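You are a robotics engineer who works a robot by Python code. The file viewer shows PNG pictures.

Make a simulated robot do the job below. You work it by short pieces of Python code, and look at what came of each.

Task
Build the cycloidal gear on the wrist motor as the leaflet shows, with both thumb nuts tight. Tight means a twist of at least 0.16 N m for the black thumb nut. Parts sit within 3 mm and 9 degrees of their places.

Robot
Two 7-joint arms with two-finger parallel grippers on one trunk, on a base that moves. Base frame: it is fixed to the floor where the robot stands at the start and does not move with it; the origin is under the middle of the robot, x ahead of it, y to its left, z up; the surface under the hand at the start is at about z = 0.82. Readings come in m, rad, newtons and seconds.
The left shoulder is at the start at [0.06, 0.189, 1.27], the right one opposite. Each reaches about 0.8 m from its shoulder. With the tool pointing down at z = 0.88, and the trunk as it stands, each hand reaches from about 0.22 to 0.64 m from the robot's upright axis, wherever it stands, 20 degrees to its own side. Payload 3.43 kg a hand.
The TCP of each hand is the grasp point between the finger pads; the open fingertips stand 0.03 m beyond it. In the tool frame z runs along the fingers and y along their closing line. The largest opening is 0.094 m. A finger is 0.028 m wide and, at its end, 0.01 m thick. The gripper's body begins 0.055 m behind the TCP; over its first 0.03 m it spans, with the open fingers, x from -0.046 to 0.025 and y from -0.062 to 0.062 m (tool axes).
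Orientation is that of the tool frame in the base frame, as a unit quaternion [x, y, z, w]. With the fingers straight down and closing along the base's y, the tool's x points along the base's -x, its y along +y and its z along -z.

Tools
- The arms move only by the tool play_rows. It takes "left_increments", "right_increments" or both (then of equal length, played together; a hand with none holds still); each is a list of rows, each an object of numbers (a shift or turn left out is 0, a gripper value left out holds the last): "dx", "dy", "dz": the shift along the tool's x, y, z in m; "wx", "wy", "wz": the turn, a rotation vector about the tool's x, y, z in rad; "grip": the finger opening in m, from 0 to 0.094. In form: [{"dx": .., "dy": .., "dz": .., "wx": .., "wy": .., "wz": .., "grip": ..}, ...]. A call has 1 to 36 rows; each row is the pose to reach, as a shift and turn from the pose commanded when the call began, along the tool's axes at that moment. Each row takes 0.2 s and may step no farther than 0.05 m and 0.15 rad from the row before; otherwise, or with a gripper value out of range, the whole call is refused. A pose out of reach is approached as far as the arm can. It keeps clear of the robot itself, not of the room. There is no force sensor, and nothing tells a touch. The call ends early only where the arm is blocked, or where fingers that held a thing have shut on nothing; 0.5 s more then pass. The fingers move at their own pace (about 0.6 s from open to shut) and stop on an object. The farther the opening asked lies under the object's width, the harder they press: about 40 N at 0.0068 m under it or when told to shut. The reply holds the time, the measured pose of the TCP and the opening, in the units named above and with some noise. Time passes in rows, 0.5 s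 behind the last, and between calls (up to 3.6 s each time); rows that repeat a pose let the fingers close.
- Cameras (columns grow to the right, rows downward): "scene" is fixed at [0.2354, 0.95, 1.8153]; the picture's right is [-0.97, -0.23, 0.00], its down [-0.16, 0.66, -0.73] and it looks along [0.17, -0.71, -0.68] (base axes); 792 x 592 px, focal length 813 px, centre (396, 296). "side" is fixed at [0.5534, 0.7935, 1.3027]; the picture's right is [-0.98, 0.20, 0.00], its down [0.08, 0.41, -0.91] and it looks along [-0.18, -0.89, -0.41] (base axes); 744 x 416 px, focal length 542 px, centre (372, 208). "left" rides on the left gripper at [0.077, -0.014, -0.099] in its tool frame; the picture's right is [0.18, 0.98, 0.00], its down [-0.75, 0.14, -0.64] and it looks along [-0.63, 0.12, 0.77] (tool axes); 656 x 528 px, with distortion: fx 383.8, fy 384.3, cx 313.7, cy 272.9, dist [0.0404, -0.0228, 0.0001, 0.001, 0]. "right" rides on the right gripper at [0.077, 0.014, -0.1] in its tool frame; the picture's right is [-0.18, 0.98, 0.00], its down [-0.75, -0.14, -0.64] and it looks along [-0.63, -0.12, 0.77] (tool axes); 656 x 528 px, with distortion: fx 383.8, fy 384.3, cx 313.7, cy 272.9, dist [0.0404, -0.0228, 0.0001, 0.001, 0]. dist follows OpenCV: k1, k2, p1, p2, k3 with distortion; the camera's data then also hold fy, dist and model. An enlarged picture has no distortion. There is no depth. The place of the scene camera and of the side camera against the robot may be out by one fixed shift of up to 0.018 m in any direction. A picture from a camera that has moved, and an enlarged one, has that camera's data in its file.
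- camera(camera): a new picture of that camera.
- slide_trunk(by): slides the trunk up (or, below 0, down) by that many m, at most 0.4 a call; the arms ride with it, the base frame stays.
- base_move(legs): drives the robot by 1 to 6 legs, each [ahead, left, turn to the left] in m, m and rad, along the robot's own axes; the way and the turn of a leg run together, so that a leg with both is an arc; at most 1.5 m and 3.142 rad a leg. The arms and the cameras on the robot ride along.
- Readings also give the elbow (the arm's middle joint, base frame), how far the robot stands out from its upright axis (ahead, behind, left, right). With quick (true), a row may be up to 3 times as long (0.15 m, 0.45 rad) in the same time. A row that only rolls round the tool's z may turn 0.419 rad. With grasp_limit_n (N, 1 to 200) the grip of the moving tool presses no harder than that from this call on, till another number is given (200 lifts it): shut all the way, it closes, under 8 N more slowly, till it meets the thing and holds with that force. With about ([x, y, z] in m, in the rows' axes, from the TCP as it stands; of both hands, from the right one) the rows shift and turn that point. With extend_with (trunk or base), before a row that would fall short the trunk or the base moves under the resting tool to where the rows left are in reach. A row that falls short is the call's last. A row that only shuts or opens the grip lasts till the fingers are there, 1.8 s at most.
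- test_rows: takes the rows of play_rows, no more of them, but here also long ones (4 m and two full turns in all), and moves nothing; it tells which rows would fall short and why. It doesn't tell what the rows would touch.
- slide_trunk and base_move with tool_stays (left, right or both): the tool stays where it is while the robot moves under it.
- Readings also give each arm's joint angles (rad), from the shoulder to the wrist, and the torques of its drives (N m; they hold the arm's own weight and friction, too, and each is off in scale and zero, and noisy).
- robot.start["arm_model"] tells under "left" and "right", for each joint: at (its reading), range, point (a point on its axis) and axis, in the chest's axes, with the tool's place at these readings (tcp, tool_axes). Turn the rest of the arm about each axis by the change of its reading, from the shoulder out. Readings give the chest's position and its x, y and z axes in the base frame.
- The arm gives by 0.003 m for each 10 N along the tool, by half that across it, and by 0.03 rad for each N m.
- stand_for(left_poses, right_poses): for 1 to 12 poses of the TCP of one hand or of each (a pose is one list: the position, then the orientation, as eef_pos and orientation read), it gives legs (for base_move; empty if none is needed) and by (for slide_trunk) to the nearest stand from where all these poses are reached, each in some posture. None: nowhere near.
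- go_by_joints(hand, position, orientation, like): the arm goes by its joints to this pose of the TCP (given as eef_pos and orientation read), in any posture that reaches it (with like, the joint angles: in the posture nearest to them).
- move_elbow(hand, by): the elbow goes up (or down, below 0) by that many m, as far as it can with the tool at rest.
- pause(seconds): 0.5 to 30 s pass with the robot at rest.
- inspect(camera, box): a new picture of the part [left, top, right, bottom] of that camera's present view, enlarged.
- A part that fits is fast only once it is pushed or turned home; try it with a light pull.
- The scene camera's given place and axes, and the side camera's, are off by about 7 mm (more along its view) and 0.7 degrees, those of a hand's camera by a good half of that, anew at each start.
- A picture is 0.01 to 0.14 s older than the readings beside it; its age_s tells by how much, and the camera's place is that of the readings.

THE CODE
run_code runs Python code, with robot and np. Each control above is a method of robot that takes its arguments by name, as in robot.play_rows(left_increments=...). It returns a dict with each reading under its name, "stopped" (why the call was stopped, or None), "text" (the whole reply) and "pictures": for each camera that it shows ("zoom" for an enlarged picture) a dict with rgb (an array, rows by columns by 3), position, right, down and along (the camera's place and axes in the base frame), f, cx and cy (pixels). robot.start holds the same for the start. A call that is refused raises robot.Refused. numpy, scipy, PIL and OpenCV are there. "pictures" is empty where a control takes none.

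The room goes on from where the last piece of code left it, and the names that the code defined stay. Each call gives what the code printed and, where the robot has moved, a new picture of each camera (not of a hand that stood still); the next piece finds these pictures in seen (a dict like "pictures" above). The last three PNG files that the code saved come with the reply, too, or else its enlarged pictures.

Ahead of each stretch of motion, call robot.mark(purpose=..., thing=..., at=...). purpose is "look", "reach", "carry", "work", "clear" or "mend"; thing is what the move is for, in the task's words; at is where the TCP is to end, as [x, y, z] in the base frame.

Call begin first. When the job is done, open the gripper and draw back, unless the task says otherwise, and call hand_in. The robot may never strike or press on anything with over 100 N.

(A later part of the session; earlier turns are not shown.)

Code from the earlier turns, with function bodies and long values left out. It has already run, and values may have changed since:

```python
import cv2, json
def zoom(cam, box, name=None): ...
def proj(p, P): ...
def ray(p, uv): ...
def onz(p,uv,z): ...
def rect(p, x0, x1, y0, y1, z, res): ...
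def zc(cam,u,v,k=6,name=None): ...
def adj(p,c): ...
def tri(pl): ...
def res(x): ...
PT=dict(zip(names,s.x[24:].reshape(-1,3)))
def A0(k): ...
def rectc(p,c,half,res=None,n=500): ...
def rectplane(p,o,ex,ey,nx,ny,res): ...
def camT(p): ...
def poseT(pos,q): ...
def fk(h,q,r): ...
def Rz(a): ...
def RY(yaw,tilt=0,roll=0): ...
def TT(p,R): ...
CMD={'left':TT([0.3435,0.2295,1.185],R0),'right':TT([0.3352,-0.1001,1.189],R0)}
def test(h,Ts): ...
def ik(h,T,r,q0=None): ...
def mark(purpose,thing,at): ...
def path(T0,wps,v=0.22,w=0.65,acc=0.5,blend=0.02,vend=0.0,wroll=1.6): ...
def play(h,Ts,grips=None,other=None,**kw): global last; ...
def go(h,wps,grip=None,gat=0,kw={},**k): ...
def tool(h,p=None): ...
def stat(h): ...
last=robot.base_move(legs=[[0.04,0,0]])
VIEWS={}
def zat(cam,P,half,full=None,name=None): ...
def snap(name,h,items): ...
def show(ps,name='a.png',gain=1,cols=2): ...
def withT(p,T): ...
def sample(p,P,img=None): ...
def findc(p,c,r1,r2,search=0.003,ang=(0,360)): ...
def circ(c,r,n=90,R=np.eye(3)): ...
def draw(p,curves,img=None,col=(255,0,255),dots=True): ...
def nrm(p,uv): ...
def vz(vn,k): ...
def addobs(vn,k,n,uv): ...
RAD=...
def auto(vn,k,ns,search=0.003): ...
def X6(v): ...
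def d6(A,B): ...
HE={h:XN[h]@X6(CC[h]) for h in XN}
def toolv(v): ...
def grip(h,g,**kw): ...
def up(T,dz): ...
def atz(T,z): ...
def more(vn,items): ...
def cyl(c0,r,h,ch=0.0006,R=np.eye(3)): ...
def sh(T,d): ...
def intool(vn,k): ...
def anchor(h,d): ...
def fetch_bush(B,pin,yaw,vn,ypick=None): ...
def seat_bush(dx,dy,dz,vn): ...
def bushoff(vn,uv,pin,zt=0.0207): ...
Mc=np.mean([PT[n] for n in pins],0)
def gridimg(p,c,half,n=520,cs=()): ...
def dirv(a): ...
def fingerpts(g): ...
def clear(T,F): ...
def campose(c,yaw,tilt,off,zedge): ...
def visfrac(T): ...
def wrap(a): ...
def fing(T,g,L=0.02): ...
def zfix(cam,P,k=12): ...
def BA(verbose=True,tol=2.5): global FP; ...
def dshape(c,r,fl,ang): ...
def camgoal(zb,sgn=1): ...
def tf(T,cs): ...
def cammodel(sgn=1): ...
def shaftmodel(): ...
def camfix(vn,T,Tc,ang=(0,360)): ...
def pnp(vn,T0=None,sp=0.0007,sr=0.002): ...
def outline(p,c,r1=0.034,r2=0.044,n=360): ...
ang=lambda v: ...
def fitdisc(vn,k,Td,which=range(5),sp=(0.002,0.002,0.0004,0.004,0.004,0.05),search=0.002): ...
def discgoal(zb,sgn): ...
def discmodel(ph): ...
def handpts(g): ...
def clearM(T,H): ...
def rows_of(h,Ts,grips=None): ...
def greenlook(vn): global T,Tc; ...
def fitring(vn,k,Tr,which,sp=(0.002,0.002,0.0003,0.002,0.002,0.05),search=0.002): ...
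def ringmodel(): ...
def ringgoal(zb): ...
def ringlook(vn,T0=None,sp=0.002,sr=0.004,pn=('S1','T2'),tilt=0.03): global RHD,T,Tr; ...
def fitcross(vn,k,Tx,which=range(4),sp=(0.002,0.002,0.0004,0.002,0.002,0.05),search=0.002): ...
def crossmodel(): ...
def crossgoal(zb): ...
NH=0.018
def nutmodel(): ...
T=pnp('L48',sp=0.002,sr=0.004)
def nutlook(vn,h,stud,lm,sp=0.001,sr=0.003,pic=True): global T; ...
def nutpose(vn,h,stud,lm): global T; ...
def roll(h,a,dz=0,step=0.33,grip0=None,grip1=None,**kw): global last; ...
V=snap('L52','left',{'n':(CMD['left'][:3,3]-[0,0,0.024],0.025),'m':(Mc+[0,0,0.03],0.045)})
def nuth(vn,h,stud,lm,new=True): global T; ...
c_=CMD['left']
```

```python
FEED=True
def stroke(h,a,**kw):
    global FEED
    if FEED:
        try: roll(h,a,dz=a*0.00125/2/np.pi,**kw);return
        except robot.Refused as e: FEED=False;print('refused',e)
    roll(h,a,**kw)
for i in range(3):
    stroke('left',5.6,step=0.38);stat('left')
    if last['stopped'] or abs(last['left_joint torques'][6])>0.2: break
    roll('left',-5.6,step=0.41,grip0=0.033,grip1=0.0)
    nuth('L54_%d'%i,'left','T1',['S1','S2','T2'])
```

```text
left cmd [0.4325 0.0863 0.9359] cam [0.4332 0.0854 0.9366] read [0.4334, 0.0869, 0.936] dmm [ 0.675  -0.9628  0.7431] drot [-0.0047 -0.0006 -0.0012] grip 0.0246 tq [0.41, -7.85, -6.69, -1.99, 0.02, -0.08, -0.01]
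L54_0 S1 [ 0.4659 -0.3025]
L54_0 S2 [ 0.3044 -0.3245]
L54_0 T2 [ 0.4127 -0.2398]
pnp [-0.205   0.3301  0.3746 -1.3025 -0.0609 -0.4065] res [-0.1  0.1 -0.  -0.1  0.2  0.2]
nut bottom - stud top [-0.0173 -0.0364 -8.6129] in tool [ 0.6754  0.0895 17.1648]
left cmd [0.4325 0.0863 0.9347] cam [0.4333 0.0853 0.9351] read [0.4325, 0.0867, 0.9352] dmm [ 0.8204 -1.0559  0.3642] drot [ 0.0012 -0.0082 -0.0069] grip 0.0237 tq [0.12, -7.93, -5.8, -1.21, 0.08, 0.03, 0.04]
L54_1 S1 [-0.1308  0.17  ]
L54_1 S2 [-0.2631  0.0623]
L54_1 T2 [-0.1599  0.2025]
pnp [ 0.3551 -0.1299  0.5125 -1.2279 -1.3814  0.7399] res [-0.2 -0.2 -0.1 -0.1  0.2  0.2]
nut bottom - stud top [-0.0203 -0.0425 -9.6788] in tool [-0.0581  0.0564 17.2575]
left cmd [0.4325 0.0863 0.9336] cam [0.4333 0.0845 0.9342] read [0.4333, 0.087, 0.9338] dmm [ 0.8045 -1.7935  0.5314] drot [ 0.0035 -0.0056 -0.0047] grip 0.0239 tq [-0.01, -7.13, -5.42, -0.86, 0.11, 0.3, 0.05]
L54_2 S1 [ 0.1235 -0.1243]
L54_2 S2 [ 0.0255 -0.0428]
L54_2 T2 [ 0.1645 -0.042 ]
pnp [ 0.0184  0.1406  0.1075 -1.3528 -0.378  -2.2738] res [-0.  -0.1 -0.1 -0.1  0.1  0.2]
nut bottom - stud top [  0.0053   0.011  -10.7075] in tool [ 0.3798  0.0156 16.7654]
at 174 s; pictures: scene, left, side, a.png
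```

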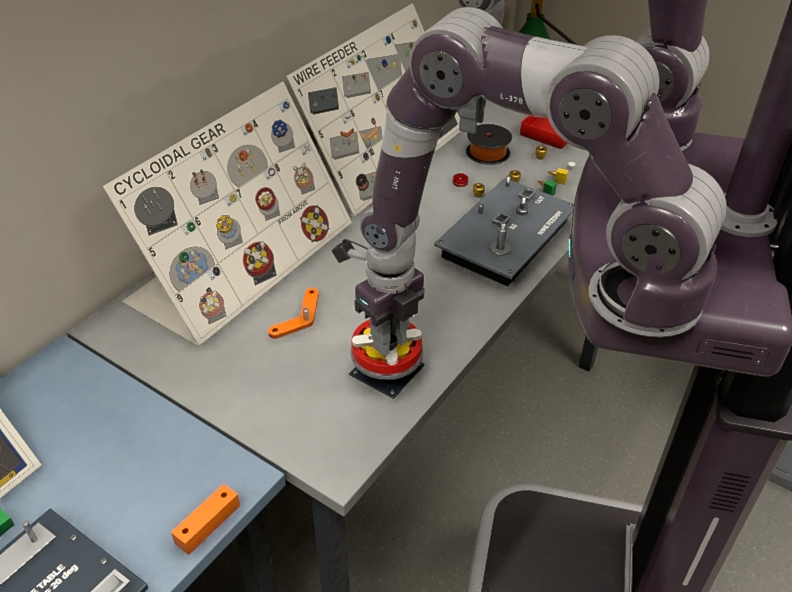

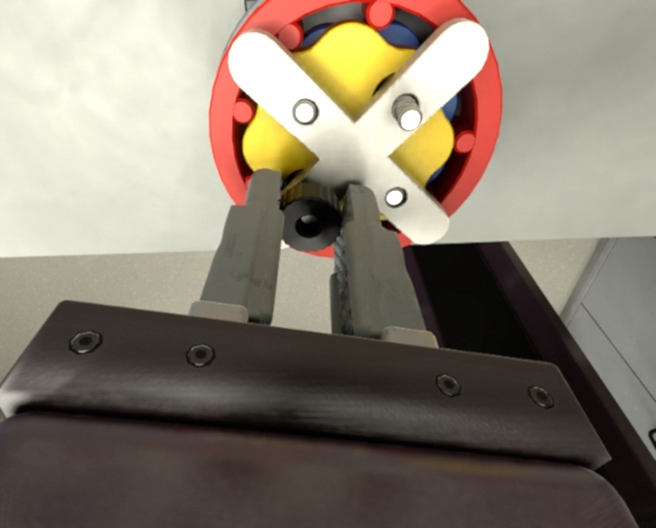

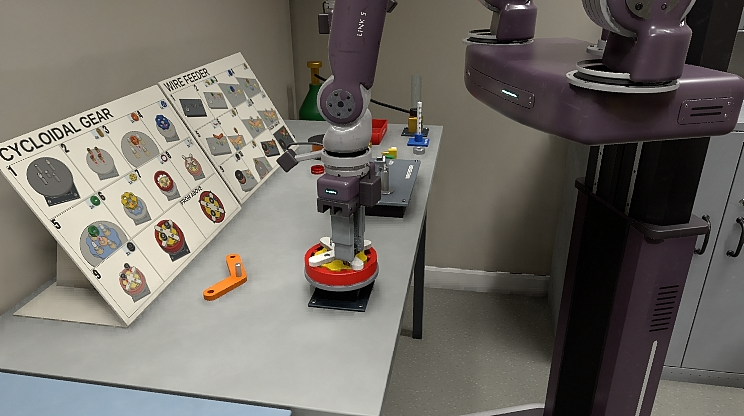

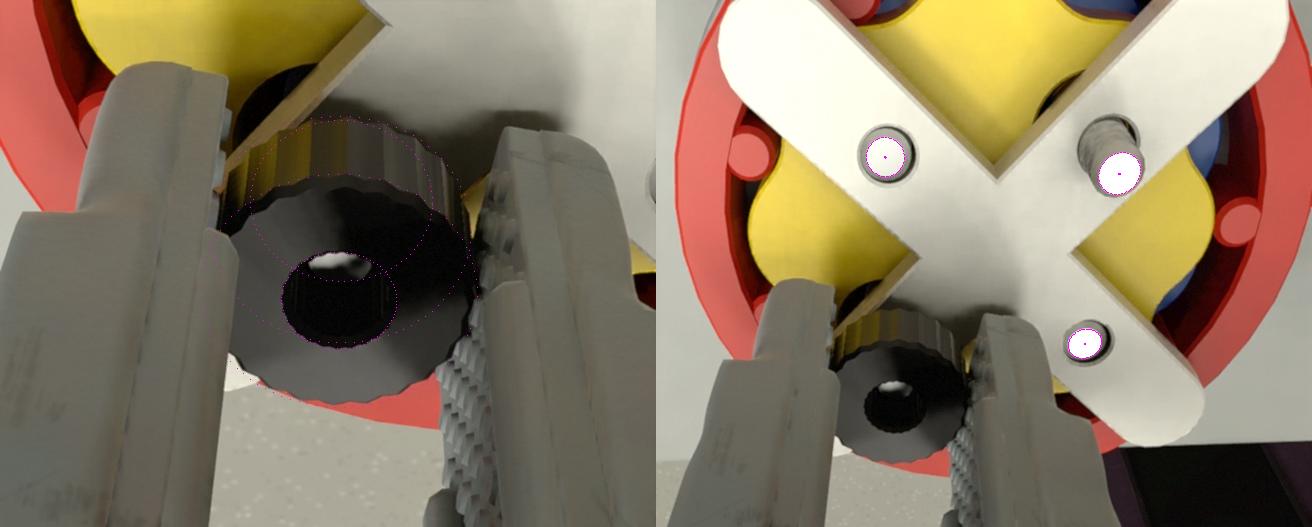

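```python
used=0
for a in (3.8,0.65,0.65,0.6):
    stroke('left',a,step=0.33);used+=a;stat('left')
    if last['stopped'] or abs(last['left_joint torques'][6])>0.16: break
print(used,last['left_joint angles'])
```

```text
left cmd [0.4325 0.0863 0.9329] cam [0.4332 0.0863 0.9336] read [0.433, 0.0875, 0.9329] dmm [ 0.6617 -0.0405  0.6808] drot [ 0.0006 -0.0033 -0.006 ] grip 0.0237 tq [-0.75, -7.9, -6.47, -1.31, -0.06, 0.22, -0.1]
left cmd [0.4325 0.0863 0.9327] cam [0.4343 0.0851 0.9325] read [0.4318, 0.0868, 0.9329] dmm [ 1.8054 -1.2586 -0.2203] drot [-0.0006 -0.0108  0.0043] grip 0.024 tq [-0.17, -7.87, -4.89, -0.55, -0.15, 0.43, -0.18]
4.45 [-0.302, 0.67, 0.682, 1.6, -0.028, 0.183, -1.585]
at 179 s; pictures: scene, left, side
```

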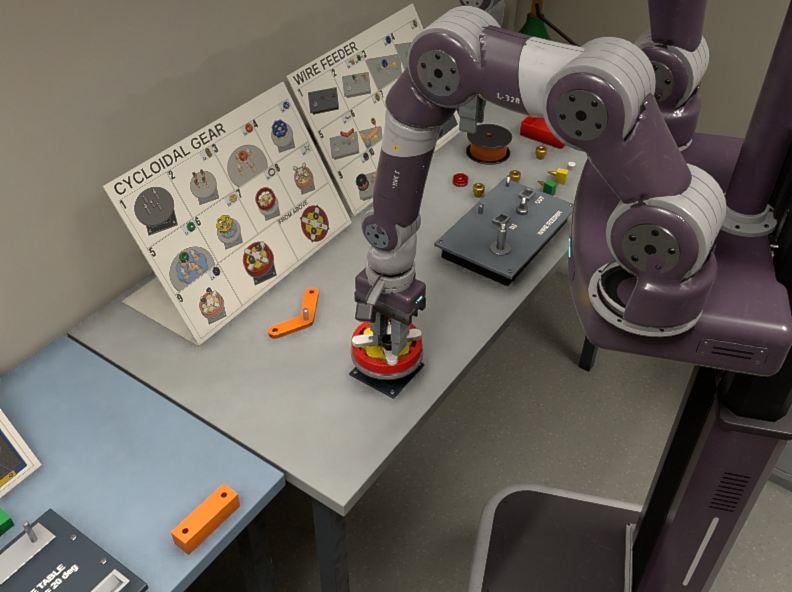

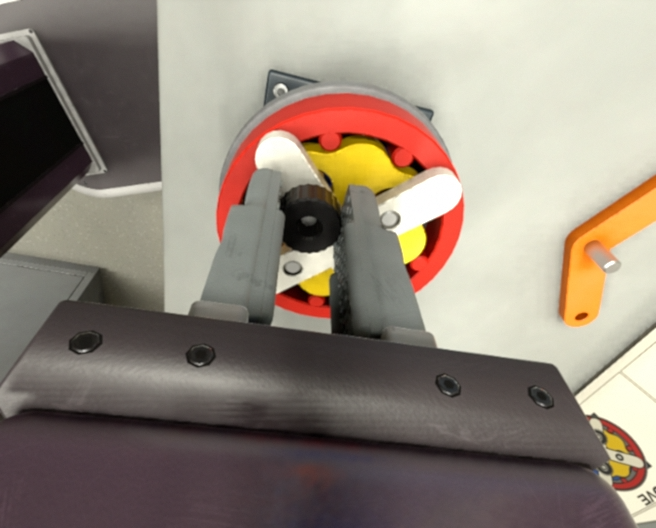

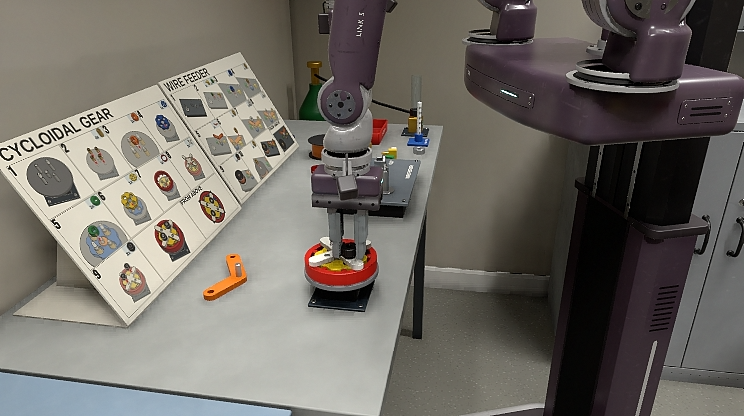

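```python
nuth('L55','left','T1',['S1','S2'])
s1=zfix('side',PT['T1']-[0,0,0.006],14);n1=VIEWS['L55']['z']['n']
roll('left',0.13,step=0.08,grasp_limit_n=24);stat('left');used+=0.13
nuth('L56','left','T1',['S1','S2'])
s2=zfix('side',PT['T1']-[0,0,0.006],14);n2=VIEWS['L56']['z']['n']
show([n1,n2,s1,s2],'a.png',1.8)
```

```text
L55 S1 [-0.6251  0.0795]
L55 S2 [-0.4629  0.1088]
pnp [ 0.1952 -0.2659 -0.2352 -0.0134 -6.6311  4.0126] res [ 0.1  0.1 -0.1 -0.1]
nut bottom - stud top [  0.1907  -0.0331 -11.2758] in tool [ 0.1728  0.1623 16.1086]
left cmd [0.4325 0.0863 0.9327] cam [0.4348 0.0853 0.9335] read [0.432, 0.0871, 0.9329] dmm [ 2.3036 -1.0623  0.7653] drot [-0.0027 -0.0019  0.0073] grip 0.0239 tq [-0.42, -7.96, -5.97, -1.31, -0.35, 0.22, -0.28]
L56 S1 [-0.7349  0.037 ]
L56 S2 [-0.4935 -0.3018]
pnp [ 0.4174  0.0121 -0.2484 -2.2884 -0.7081  6.8511] res [ 0.3  0.1 -0.4 -0.2]
nut bottom - stud top [  0.1752  -0.0558 -11.2675] in tool [-0.1076  0.1319 16.0853]
at 179 s; pictures: scene, left, side, a.png
```

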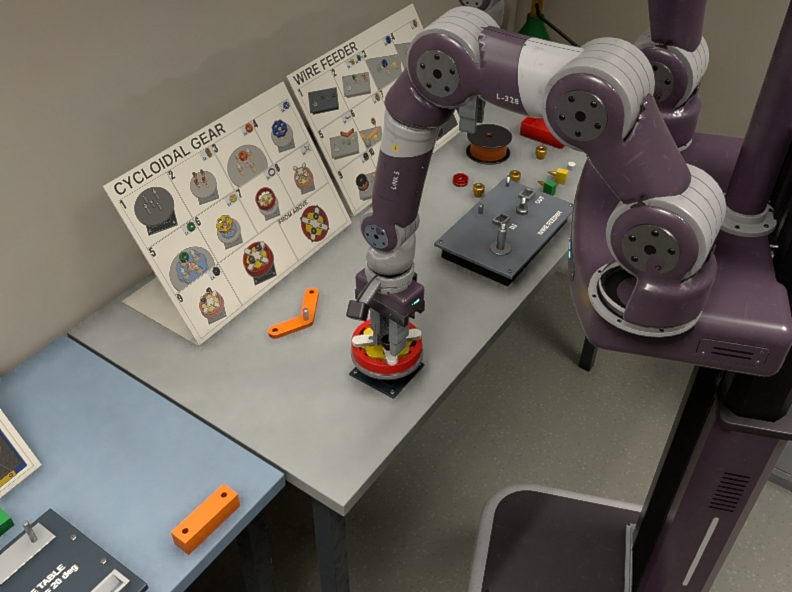

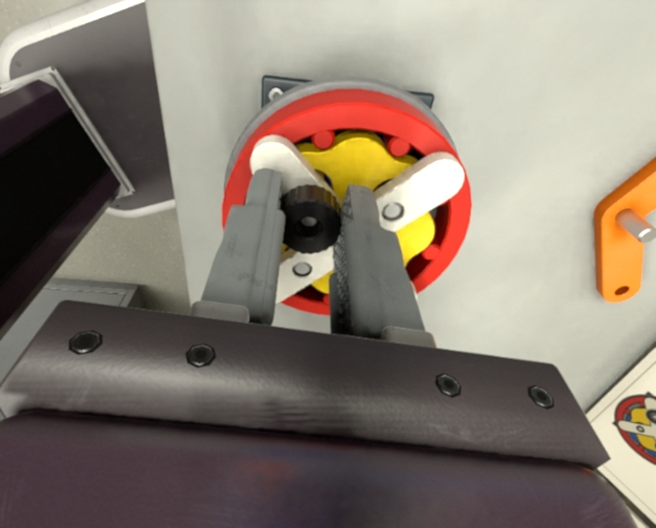

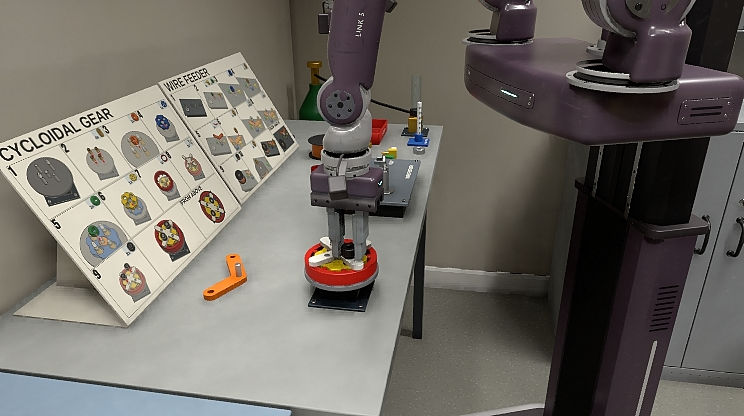

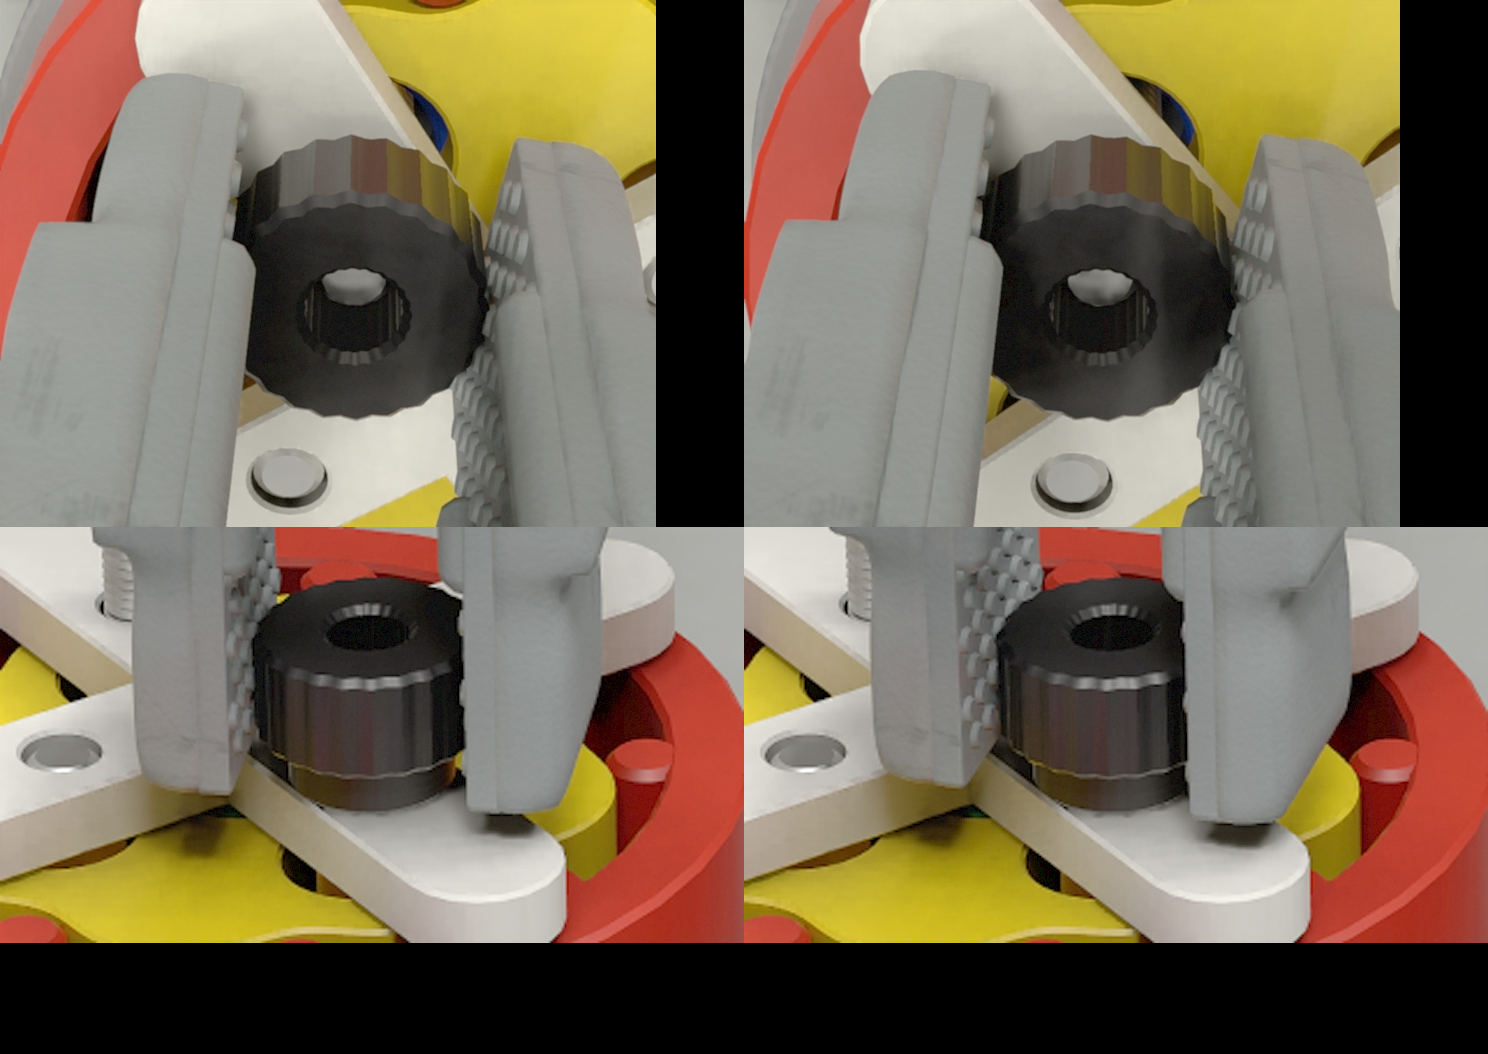

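```python
h='left'
V=snap('L90',h,{'n':(CMD[h][:3,3]-[0,0,0.024],0.025),'m':(Mc+[0,0,0.03],0.045)})
mark('work','black thumb nut',CMD[h][:3,3])
stroke(h,0.3,step=0.1,grasp_limit_n=30)
stat(h)
V=snap('L91',h,{'n':(CMD[h][:3,3]-[0,0,0.024],0.025),'m':(Mc+[0,0,0.03],0.045)})
show([vz('L90','n'),vz('L91','n')],'a.png',1.6)
```

```text
left cmd [0.4325 0.0863 0.9327] cam [0.4337 0.0845 0.9324] read [0.4319, 0.0869, 0.9331] dmm [ 1.1411 -1.8259 -0.2901] drot [-0.0021 -0.0023  0.0008] grip 0.0234 tq [-0.01, -7.98, -6.4, -1.19, -0.16, 0.4, -0.1]
at 180 s; pictures: scene, left, side, a.png
```

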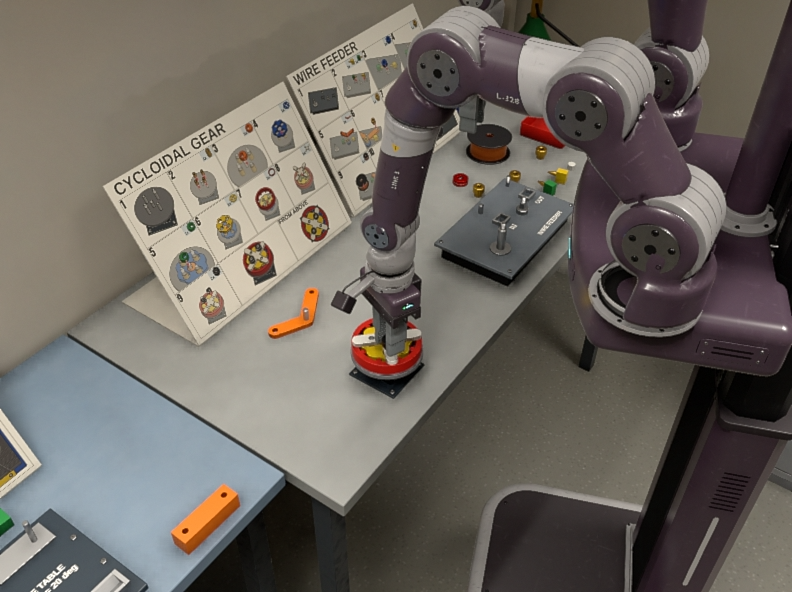

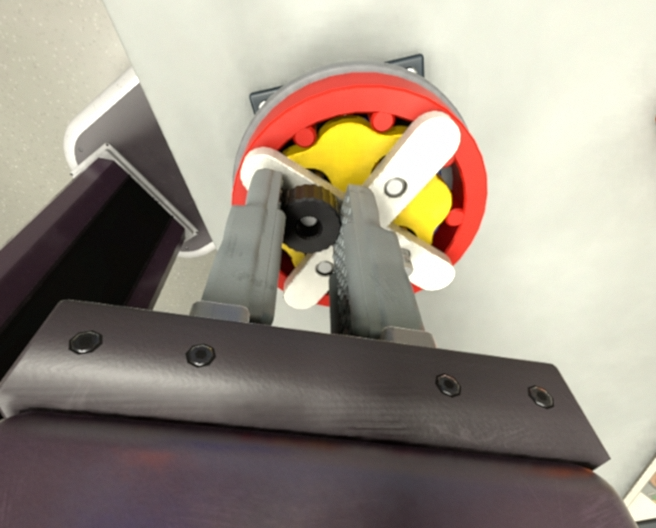

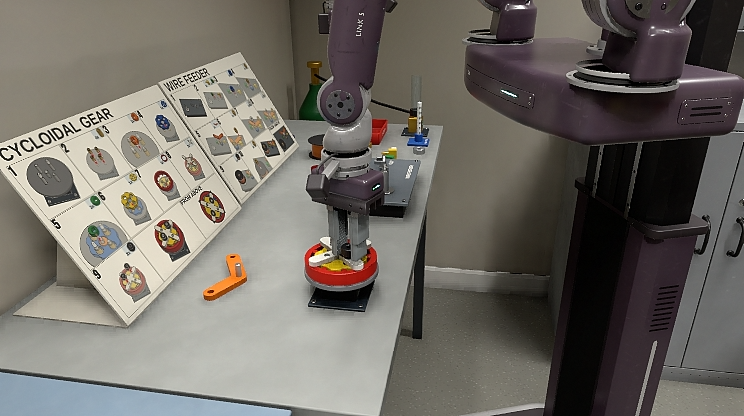

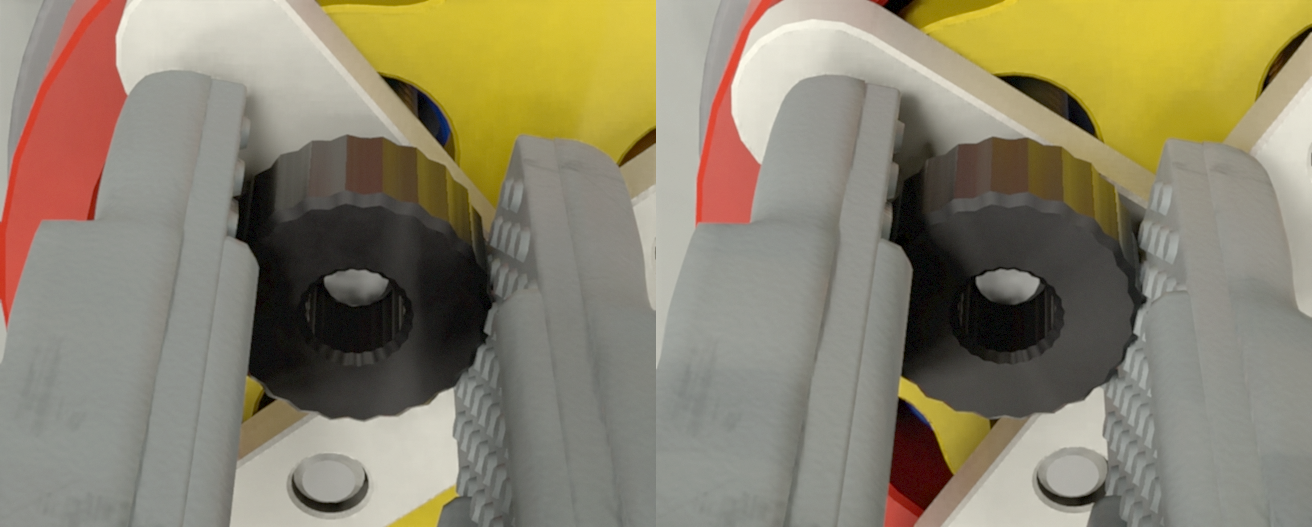

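```python
r=robot.camera(camera='left');print(r.keys());print(r['text'])
print(last['text'])
for k in VIEWS:
    if k.startswith('L') and 'read' in VIEWS[k]:
        rd=VIEWS[k]['read']
        try:
            c=VIEWS[k]['cmd']
            print(k,rd['t'],rd['left_joint torques'][-3:],rd['left_joint angles'][-1],rd['left_gripper_width'],np.round(d6(poseT(rd['left_eef_pos'],rd['left_orientation']),c)*1000,1), np.round(d6(tool('left',VIEWS[k]['full']),c)*1000,1))
        except Exception as e: pass
```

```text
dict_keys(['stopped', 'text', 'taken', 'pictures'])
taken
t: 180.4
left_eef_pos: [0.4319, 0.0869, 0.9331]
left_orientation: [0.922, 0.387, 0.002, -0.002]
left_gripper_width: 0.0234
left_joint angles: [-0.3, 0.674, 0.677, 1.6, -0.012, 0.188, -2.037]
left_joint torques: [-0.01, -7.98, -6.4, -1.19, -0.16, 0.4, -0.1]
left_elbow: [0.3508, 0.1127, 1.399]
right_eef_pos: [0.3795, -0.275, 1.121]
right_orientation: [0.088, 0.996, 0.001, 0.001]
right_gripper_width: 0.0278
right_joint angles: [0.297, 0.098, 0.457, 2.087, 0.003, 0.496, -0.124]
right_joint torques: [0.12, -5.83, -6.73, -3.47, -0.01, -0.02, -0.07]
right_elbow: [0.2202, -0.2272, 1.5486]
left joints allow a turn about the tool's z of: [0.873, -5.061]
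trunk travel left (down, up): [-0.845, 0.145]
robot x, y, heading: [0.039, 0.0042, -0.002]
stands out: [0.459, 0.245, 0.27, 0.326]
chest position: [0.0418, -0.0007, 1.2719]
chest axes: [[1.0, 0.0, -0.0016], [0.0, 1.0, 0.0006], [0.0016, -0.0006, 1.0]]
L1 1.4 [0.02, 0.1, 0.02] -0.145 0.094 [ 0.2  1.2 -0.4  0.   6.   0. ] [-0.1 -0.1  0.5 -1.   4.8 -0.9]
L2 4.4 [-0.01, -0.06, 0.03] 0.276 0.0358 [-3.4 -2.6  2.9 -2.5  3.7 -3.2] [-1.9 -2.9  3.2 -1.4  2.2 -3.6]
L3 7.1 [-0.05, -0.09, 0.04] 0.33 0.0118 [ 1.   1.4 -1.6 -0.5  4.   5. ] [-0.4 -0.9 -0.8  0.2  2.   5.2]
L4 9.2 [0.03, -0.15, -0.03] 0.667 0.0118 [ 1.5  1.6 -0.4  0.   0.   5. ] [ 1.1  0.2 -0.4  2.8  0.3  3.8]
L5 10.8 [-0.29, -0.24, 0.24] 0.674 0.0118 [1.  1.5 1.6 0.  0.  5. ] [-0.5  0.7  1.2  0.9 -0.9  5.5]
L6 17.2 [0.12, -0.07, -0.02] 0.564 0.0117 [ 1.4  0.9 -0.   0.3 -2.  -7.1] [ 0.4 -0.8 -0.5  0.5 -2.1 -4.4]
L7 18.8 [-0.15, -0.28, 0.08] 0.559 0.0117 [-0.8  0.1  1.4  0.5 -4.  -7.1] [-0.9  0.2  1.9 -1.3 -1.9 -6. ]
L8 25.6 [0.11, -0.12, -0.03] -0.503 0.0121 [ 0.1  1.1 -0.3 -2.9  3.4  5.8] [ 0.9 -0.8 -0.3 -3.4  1.7  3.2]
L9 27.5 [0.07, -0.08, 0.03] -0.503 0.0121 [ 0.   1.2  1.8 -1.8  0.8  4. ] [ 0.5  0.6  0.6 -2.2  0.9  2.6]
L10 35.3 [0.15, -0.04, 0.03] -0.438 0.012 [ 0.6  1.4 -1.1 -1.6 -3.7  1.7] [-0.3  0.8 -1.1 -1.4 -5.1  2.8]
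L11 37.2 [0.05, -0.12, 0.05] -0.436 0.012 [-0.8  1.3  0.4 -0.8 -1.8  1.7] [-0.1  0.9  0.3 -1.  -1.3  0.7]
L20 60.1 [0.07, -0.1, -0.02] -0.131 0.0939 [-0.5  0.9  0.   3.8 -4.2  0.2] [-0.2  1.  -0.4  5.7 -3.5  0.5]
L21 61.8 [0.02, -0.05, 0.01] -0.14 0.0775 [ 0.9 -0.6  0.6  2.3  5.9  0.2] [ 0.6  0.4 -0.1  2.3  5.   0.9]
L22 64.4 [0.08, -0.09, -0.04] -0.03 0.0775 [ 0.1  1.7  0.3 -2.3  5.1 -1.7] [ 1.   0.7  1.1 -1.3  6.1 -2.1]
L23 65.6 [0.07, -0.14, -0.02] -0.031 0.0775 [-0.3 -1.2 -0.6 -5.5 -4.8  1.6] [-0.6 -0.8 -0.4 -4.  -5.3  1.1]
L24 67.3 [-0.05, -0.1, 0.04] -0.037 0.0775 [-0.6 -0.2  0.  -5.5 -4.8  1.6] [-0.8 -1.5  0.4 -4.4 -5.9  0.6]
L25 72.7 [-0.53, 0.5, 0.11] -0.654 0.0299 [-0.2  0.2 -0.   3.2 -2.6 -0.4] [ 0.9 -1.3 -0.3  7.1 -2.5 -0.6]
L26 74.0 [-0.42, 0.49, 0.05] -0.649 0.0299 [-0.5  0.4 -0.9 -1.9  1.1 -2. ] [ 0.7 -0.8  0.2 -0.1  1.4 -2.1]
L27 74.8 [-0.38, 0.52, -0.01] -0.649 0.0218 [-0.7  0.6 -1.  -1.9  1.1 -2. ] [ 1.5 -1.3  0.4 -4.1  2.  -1.4]
L28 81.4 [0.31, 0.62, -0.03] 0.258 0.0218 [ 0.9  0.4 -0.5 -7.   1.   1.9] [ 1.5 -0.3 -0.2 -6.2  1.7  2.3]
L29 82.4 [0.22, 0.61, -0.04] 0.241 0.0218 [-0.2  0.4 -0.8 -0.8  0.4 -1.8] [-1.  -1.2  0.2  0.3  0.8  0.4]
L30 83.1 [0.3, 0.62, -0.04] 0.244 0.0218 [-0.6 -0.6  0.2 -0.9  0.2 -1.7] [-1.1 -1.7  0.4 -0.2  0.3  1. ]
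L31 84.0 [0.14, 0.65, 0.01] 0.241 0.0258 [-0.7 -0.8 -0.5  2.3  0.6 -0.3] [-1.3 -2.5  0.1  0.5  1.7  0.3]
L46 130.4 [-0.05, -0.14, 0.0] 2.709 0.0396 [-0.3  0.1 -0.2  5.7 -1.8 -1. ] [ 0.3 -1.3  1.   4.7 -2.7  0.9]
L47 132.8 [-0.01, 0.16, 0.04] 2.704 0.0241 [ 0.6 -0.3  1.1 -0.7  0.7 -2.8] [-0.6 -1.5  0.6 -0.9 -0.7 -2.1]
L48 135.5 [0.09, -0.13, -0.02] 2.834 0.0241 [ 1.5  0.4 -1.  -1.4  5.1  1.6] [-0.7 -2.  -1.1 -0.6  4.5 -0.4]
L49 137.5 [0.02, 0.06, 0.02] 2.84 0.0241 [-0.   0.9  1.1 -0.7  1.1  1.4] [-0.6 -3.5  1.1 -1.9  1.9  0.3]
L50 138.2 [0.0, 0.07, 0.05] 2.845 0.0241 [-1.5 -0.5  2.9 -0.1  3.   1.4] [-0.4 -1.6  1.8  0.7  0.8  0.2]
L51 139.2 [-0.03, -0.15, 0.01] 2.843 0.0242 [ 0.2  0.7  2.7 -0.4  1.8  1.2] [ 0.3 -0.8  3.8  1.5 -0.  -1.5]
L52 143.2 [0.0, 0.09, -0.07] -2.737 0.0238 [-0.5  0.1  1.   4.  -7.  -4.6] [ 1.4 -2.6  1.5  2.  -5.5 -3.3]
L53 148.1 [-0.17, -0.35, 0.13] 2.84 0.0246 [ 1.  -0.3 -0.1 -2.2 -3.9  1.2] [ 1.3 -1.9  1.3 -2.4 -2.1  1.3]
L54_0 157.0 [-0.28, -0.3, 0.06] 2.827 0.0238 [ 0.4  1.   0.2 -1.  -0.1  1.2] [ 0.8 -0.8 -0.8 -2.3 -0.1 -1.2]
L54_1 165.8 [-0.03, 0.19, 0.04] 2.838 0.0239 [ 0.1  0.4  0.8 -1.6 -2.   1.2] [ 0.4 -2.1  0.9 -1.8 -1.1  1.3]
L54_2 174.5 [0.15, 0.09, 0.02] 2.827 0.0244 [ 0.5  1.1 -0.  -1.  -0.1 -3.2] [-0.3 -0.9 -0.1 -2.5 -0.7 -2.4]
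L55 178.6 [-0.15, 0.43, -0.18] -1.585 0.024 [-0.7  0.5  0.2  1.  -7.1  5.5] [  1.8  -1.3  -0.2  -0.6 -10.8   4.3]
L56 179.4 [-0.35, 0.22, -0.28] -1.74 0.0239 [-0.5  0.8  0.2 -3.5 -0.6  8.4] [ 2.3 -1.1  0.8 -2.7 -1.9  7.3]
L90 179.4 [-0.35, 0.22, -0.28] -1.74 0.0239 [-0.5  0.8  0.2 -3.5 -0.6  8.4] [ 2.3 -1.1  0.8 -2.7 -1.9  7.3]
L91 180.4 [-0.16, 0.4, -0.1] -2.037 0.0234 [-0.6  0.6  0.4  1.1 -5.5  2.2] [ 1.1 -1.8 -0.3 -2.1 -2.3  0.8]
at 180 s; pictures: none, as the robot has not moved
```

```python
def knurl(vn,h='left',ret=False):
    V=VIEWS[vn];V['T']=V['cmd']@HE[h];p=vz(vn,'n');T=V['cmd']
    c0=(T@np.r_[0,0,0.0165,1])[:3]
    c=findc(p,c0,*RAD['n'],search=0.003)
    th=np.radians(np.arange(-180,180,0.5));rs=np.linspace(0.003,0.015,160)
    P=c+np.cos(th)[None,:,None]*rs[:,None,None]*T[:3,0]+np.sin(th)[None,:,None]*rs[:,None,None]*T[:3,1]
    im=sample(p,P,p['rgb'].astype(np.float32))
    print(vn,(c-T[:3,3])@T[:3,:3]*1000)
    return im.astype(np.uint8)
ims=[knurl(v) for v in ['L55','L56','L90','L91']]
show(ims,'a.png',1.8,cols=1)
show([vz(v,'n') for v in ['L55','L56','L90','L91']],'b.png',2.0)
```

```text
L55 [-0.0881  0.1874 16.4989]
L56 [-0.3724  0.1796 16.4983]
L90 [-0.3517  0.216  16.4982]
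L91 [-0.1396  0.1364 16.4992]
at 180 s; pictures: a.png, b.png
```

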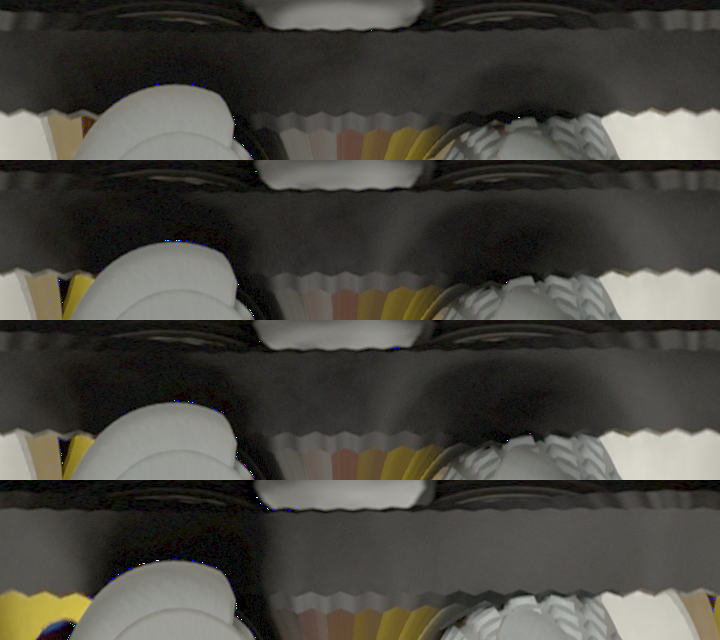

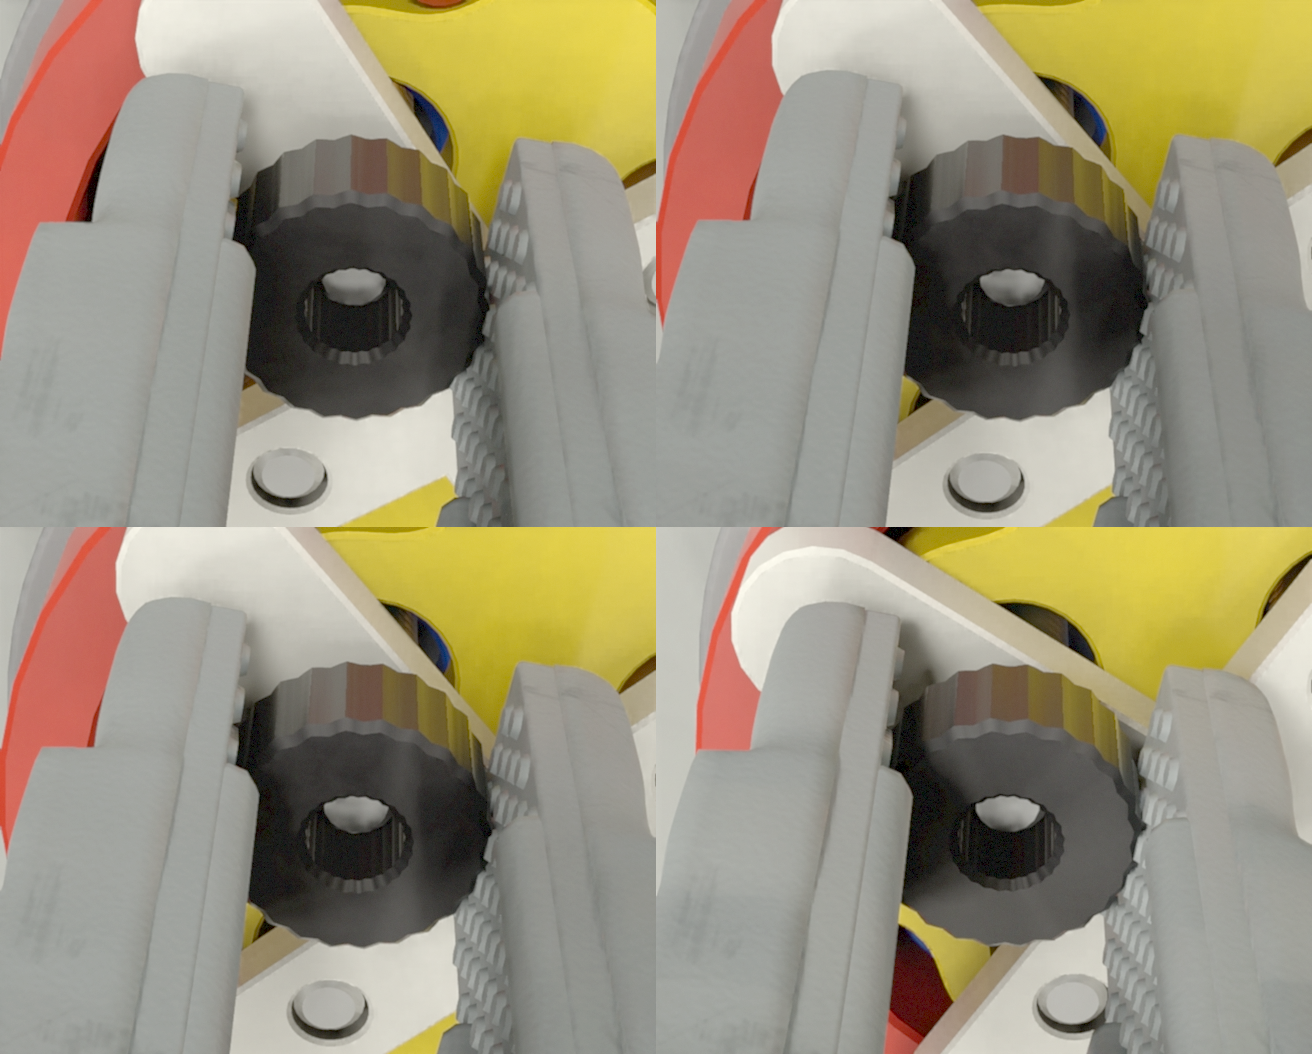

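```python
mark('work','black thumb nut',CMD[h][:3,3])
stroke(h,0.47,step=0.12)
stat(h)
V=snap('L92',h,{'n':(CMD[h][:3,3]-[0,0,0.024],0.025),'m':(Mc+[0,0,0.03],0.045)})
show([knurl(v) for v in ['L90','L91','L92']],'a.png',1.8,cols=1)
show([vz(v,'n') for v in ['L91','L92']],'b.png',2.0)
print(last['text'])
```

```text
left cmd [0.4325 0.0863 0.9326] cam [0.435  0.086  0.9331] read [0.4326, 0.0857, 0.9327] dmm [ 2.4732 -0.3374  0.5239] drot [-0.0016 -0.0059  0.0079] grip 0.0243 tq [0.36, -7.53, -5.12, -0.8, -0.24, 0.36, -0.21]
L90 [-0.3517  0.216  16.4982]
L91 [-0.1396  0.1364 16.4992]
L92 [-1.0068  0.1398 16.5012]
t: 181.7
left_eef_pos: [0.4326, 0.0857, 0.9327]
left_orientation: [0.986, 0.164, 0.001, -0.001]
left_gripper_width: 0.0243
left_joint angles: [-0.297, 0.677, 0.674, 1.604, -0.01, 0.183, -2.506]
left_joint torques: [0.36, -7.53, -5.12, -0.8, -0.24, 0.36, -0.21]
left_elbow: [0.3508, 0.1127, 1.399]
right_eef_pos: [0.3779, -0.2741, 1.1207]
right_orientation: [0.088, 0.996, 0.001, 0.001]
right_gripper_width: 0.0278
right_joint angles: [0.297, 0.098, 0.457, 2.087, 0.003, 0.496, -0.124]
right_joint torques: [0.38, -5.93, -6.69, -3.33, 0.03, -0.02, -0.13]
right_elbow: [0.2231, -0.2274, 1.5466]
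left joints allow a turn about the tool's z of: [0.524, -5.411]
trunk travel left (down, up): [-0.845, 0.145]
robot x, y, heading: [0.039, 0.0042, -0.002]
stands out: [0.489, 0.245, 0.269, 0.326]
chest position: [0.0418, -0.0012, 1.272]
chest axes: [[1.0, -0.0001, -0.0016], [0.0001, 1.0, 0.001], [0.0016, -0.001, 1.0]]
at 182 s; pictures: scene, left, side, a.png, b.png
```

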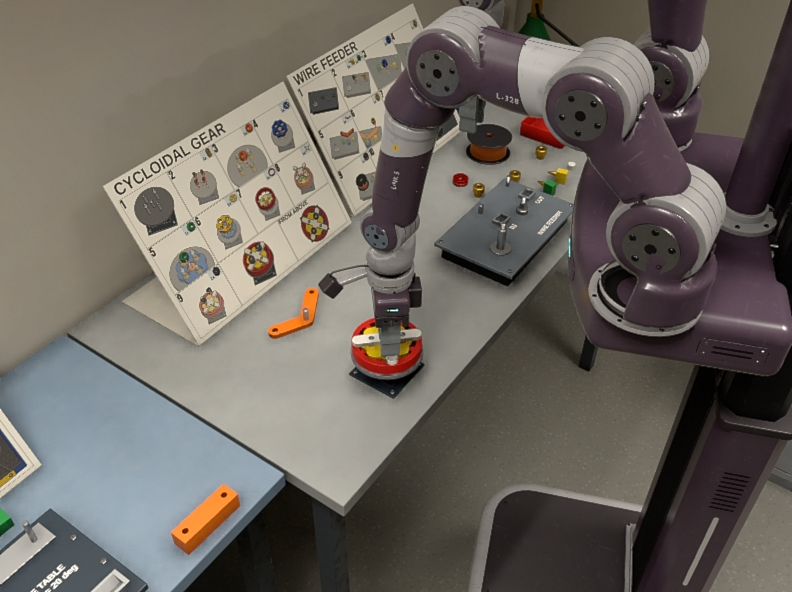

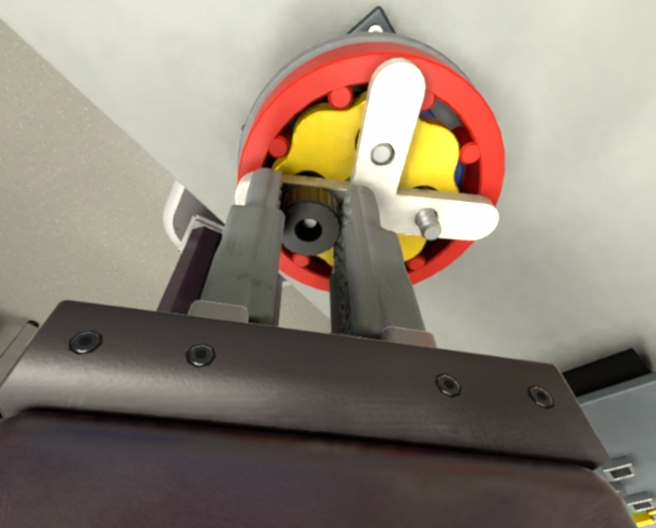

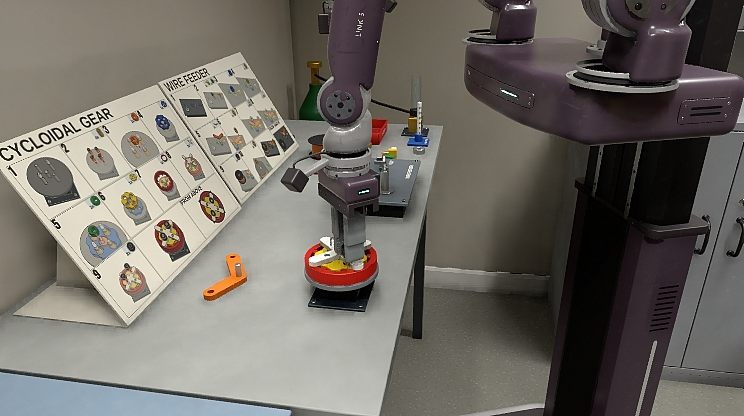

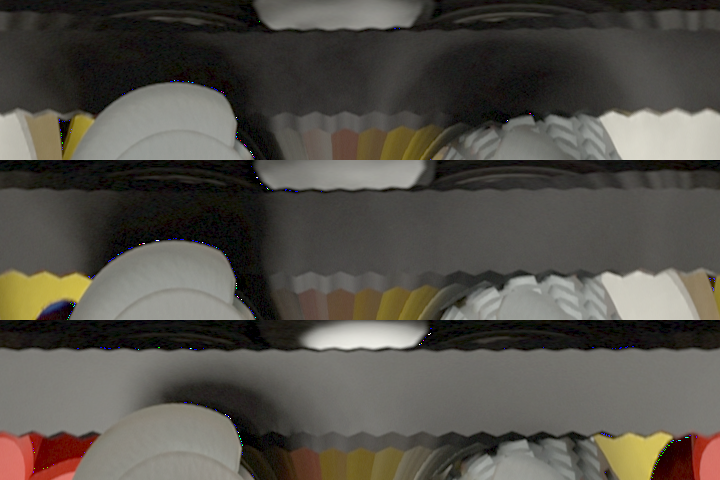

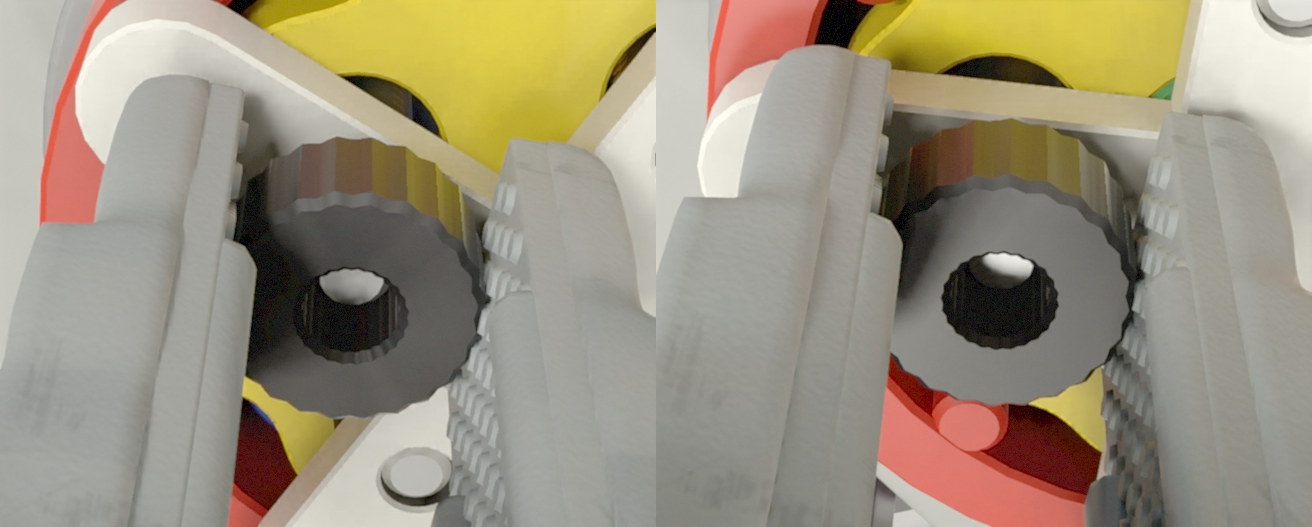

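```python
def kphase(vn,h='left',zt=0.0165):
    V=VIEWS[vn];V['T']=V['cmd']@HE[h];p=vz(vn,'n');T=V['cmd']
    c=findc(p,(T@np.r_[0,0,zt,1])[:3],*RAD['n'],search=0.003);out=[]
    for a0,a1 in[(-36,36),(126,216)]:
        th=np.radians(np.arange(a0,a1,0.5));rs=np.linspace(0.0105,0.0128,60)
        P=c+np.cos(th)[None,:,None]*rs[:,None,None]*T[:3,0]+np.sin(th)[None,:,None]*rs[:,None,None]*T[:3,1]
        im=sample(p,P,np.sqrt(cv2.GaussianBlur(p['rgb'].astype(np.float32),(0,0),0.8)))
        g=np.linalg.norm(np.diff(im,axis=0),axis=-1)**2;e=(g*rs[1:,None]).sum(0)/g.sum(0)
        e=e-np.polyval(np.polyfit(th,e,2),th);z=(e*np.exp(1j*20*th)).mean()
        out+=[np.angle(z)/20,abs(z)*2000]
    rd=V['read'];print(vn,'q7',rd[h+'_joint angles'][-1],'tq',rd[h+'_joint torques'][-1],'w',rd[h+'_gripper_width'],'phase/amp',np.round(out,3))
for v in ['L55','L56','L91','L92']:kphase(v)
nuth('L92','left','T1',['S1','S2','T2'][0:0]+['T2'],new=False)
```

```text
L55 q7 -1.585 tq -0.18 w 0.024 phase/amp [0.063 0.176 0.108 0.061]
L56 q7 -1.74 tq -0.28 w 0.0239 phase/amp [0.012 0.121 0.039 0.056]
L91 q7 -2.037 tq -0.1 w 0.0234 phase/amp [ 0.036  0.079 -0.025  0.124]
L92 q7 -2.506 tq -0.21 w 0.0243 phase/amp [ 0.122  0.056 -0.14   0.071]
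L92 T2 [-1.5062 -0.3965]
pnp [ 1.1148  0.2635 -0.187  -1.1248 -4.0998  5.9726] res [-0.1 -0.1]
nut bottom - stud top [  0.0264  -0.0494 -11.6436] in tool [-0.9231  0.1302 16.3682]
at 182 s; pictures: a.png
```

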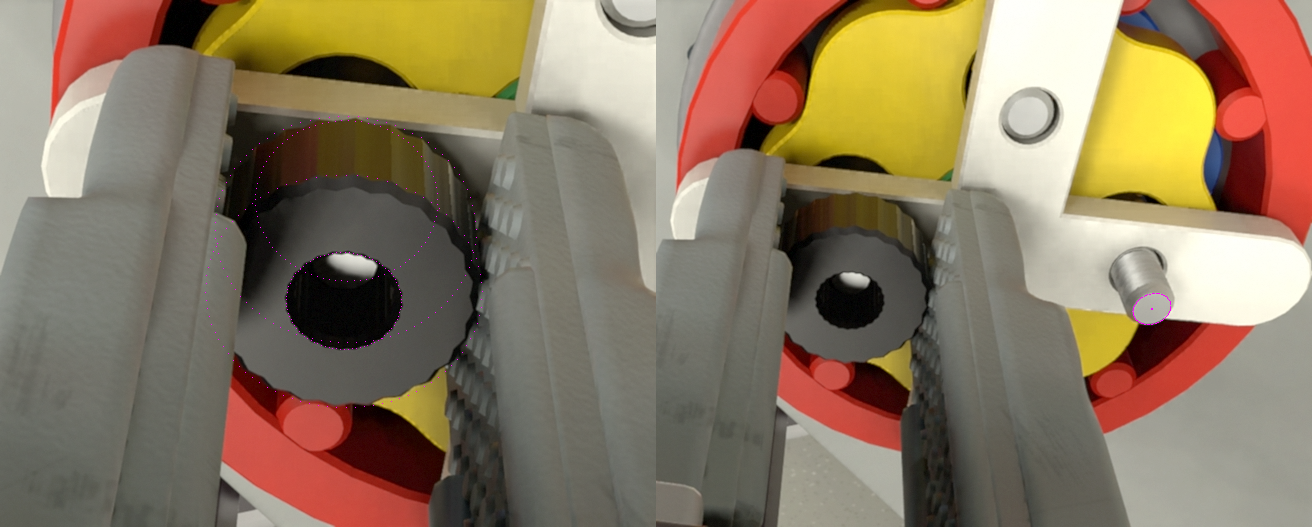

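```python
mark('work','black thumb nut',CMD[h][:3,3])
roll(h,0.40,step=0.14,grasp_limit_n=40)
stat(h)
V=snap('L93',h,{'n':(CMD[h][:3,3]-[0,0,0.024],0.025),'m':(Mc+[0,0,0.03],0.045)})
show([knurl(v) for v in ['L90','L91','L92','L93']],'a.png',1.8,cols=1)
show([vz(v,'n') for v in ['L92','L93']],'b.png',2.0)
kphase('L93')
print(last['text'])
```

```text
left cmd [0.4325 0.0863 0.9326] cam [0.433  0.0838 0.9313] read [0.4333, 0.0847, 0.933] dmm [ 0.5026 -2.556  -1.2846] drot [-0.0024 -0.0029  0.0107] grip 0.0235 tq [-0.34, -8.5, -6.71, -1.32, -0.63, 0.03, -0.46]
L90 [-0.3517  0.216  16.4982]
L91 [-0.1396  0.1364 16.4992]
L92 [-1.0068  0.1398 16.5012]
L93 [-0.3031  0.0844 16.5008]
L93 q7 -2.904 tq -0.46 w 0.0235 phase/amp [0.032 0.047 0.036 0.054]
t: 182.8
left_eef_pos: [0.4333, 0.0847, 0.933]
left_orientation: [0.999, -0.033, 0.0, -0.001]
left_gripper_width: 0.0235
left_joint angles: [-0.298, 0.679, 0.67, 1.606, -0.005, 0.185, -2.904]
left_joint torques: [-0.34, -8.5, -6.71, -1.32, -0.63, 0.03, -0.46]
left_elbow: [0.3508, 0.1127, 1.399]
right_eef_pos: [0.3778, -0.2737, 1.1209]
right_orientation: [0.087, 0.996, 0.001, 0.001]
right_gripper_width: 0.0278
right_joint angles: [0.297, 0.098, 0.457, 2.087, 0.003, 0.497, -0.124]
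right_joint torques: [0.28, -5.85, -6.64, -3.39, -0.05, -0.02, -0.1]
right_elbow: [0.2242, -0.2264, 1.5484]
left joints allow a turn about the tool's z of: [0.0, -5.934]
trunk travel left (down, up): [-0.845, 0.145]
robot x, y, heading: [0.039, 0.0042, -0.002]
stands out: [0.498, 0.245, 0.27, 0.326]
chest position: [0.0416, -0.0008, 1.2719]
chest axes: [[1.0, 0.0001, -0.0015], [-0.0001, 1.0, 0.0007], [0.0015, -0.0007, 1.0]]
at 183 s; pictures: scene, left, side, a.png, b.png
```

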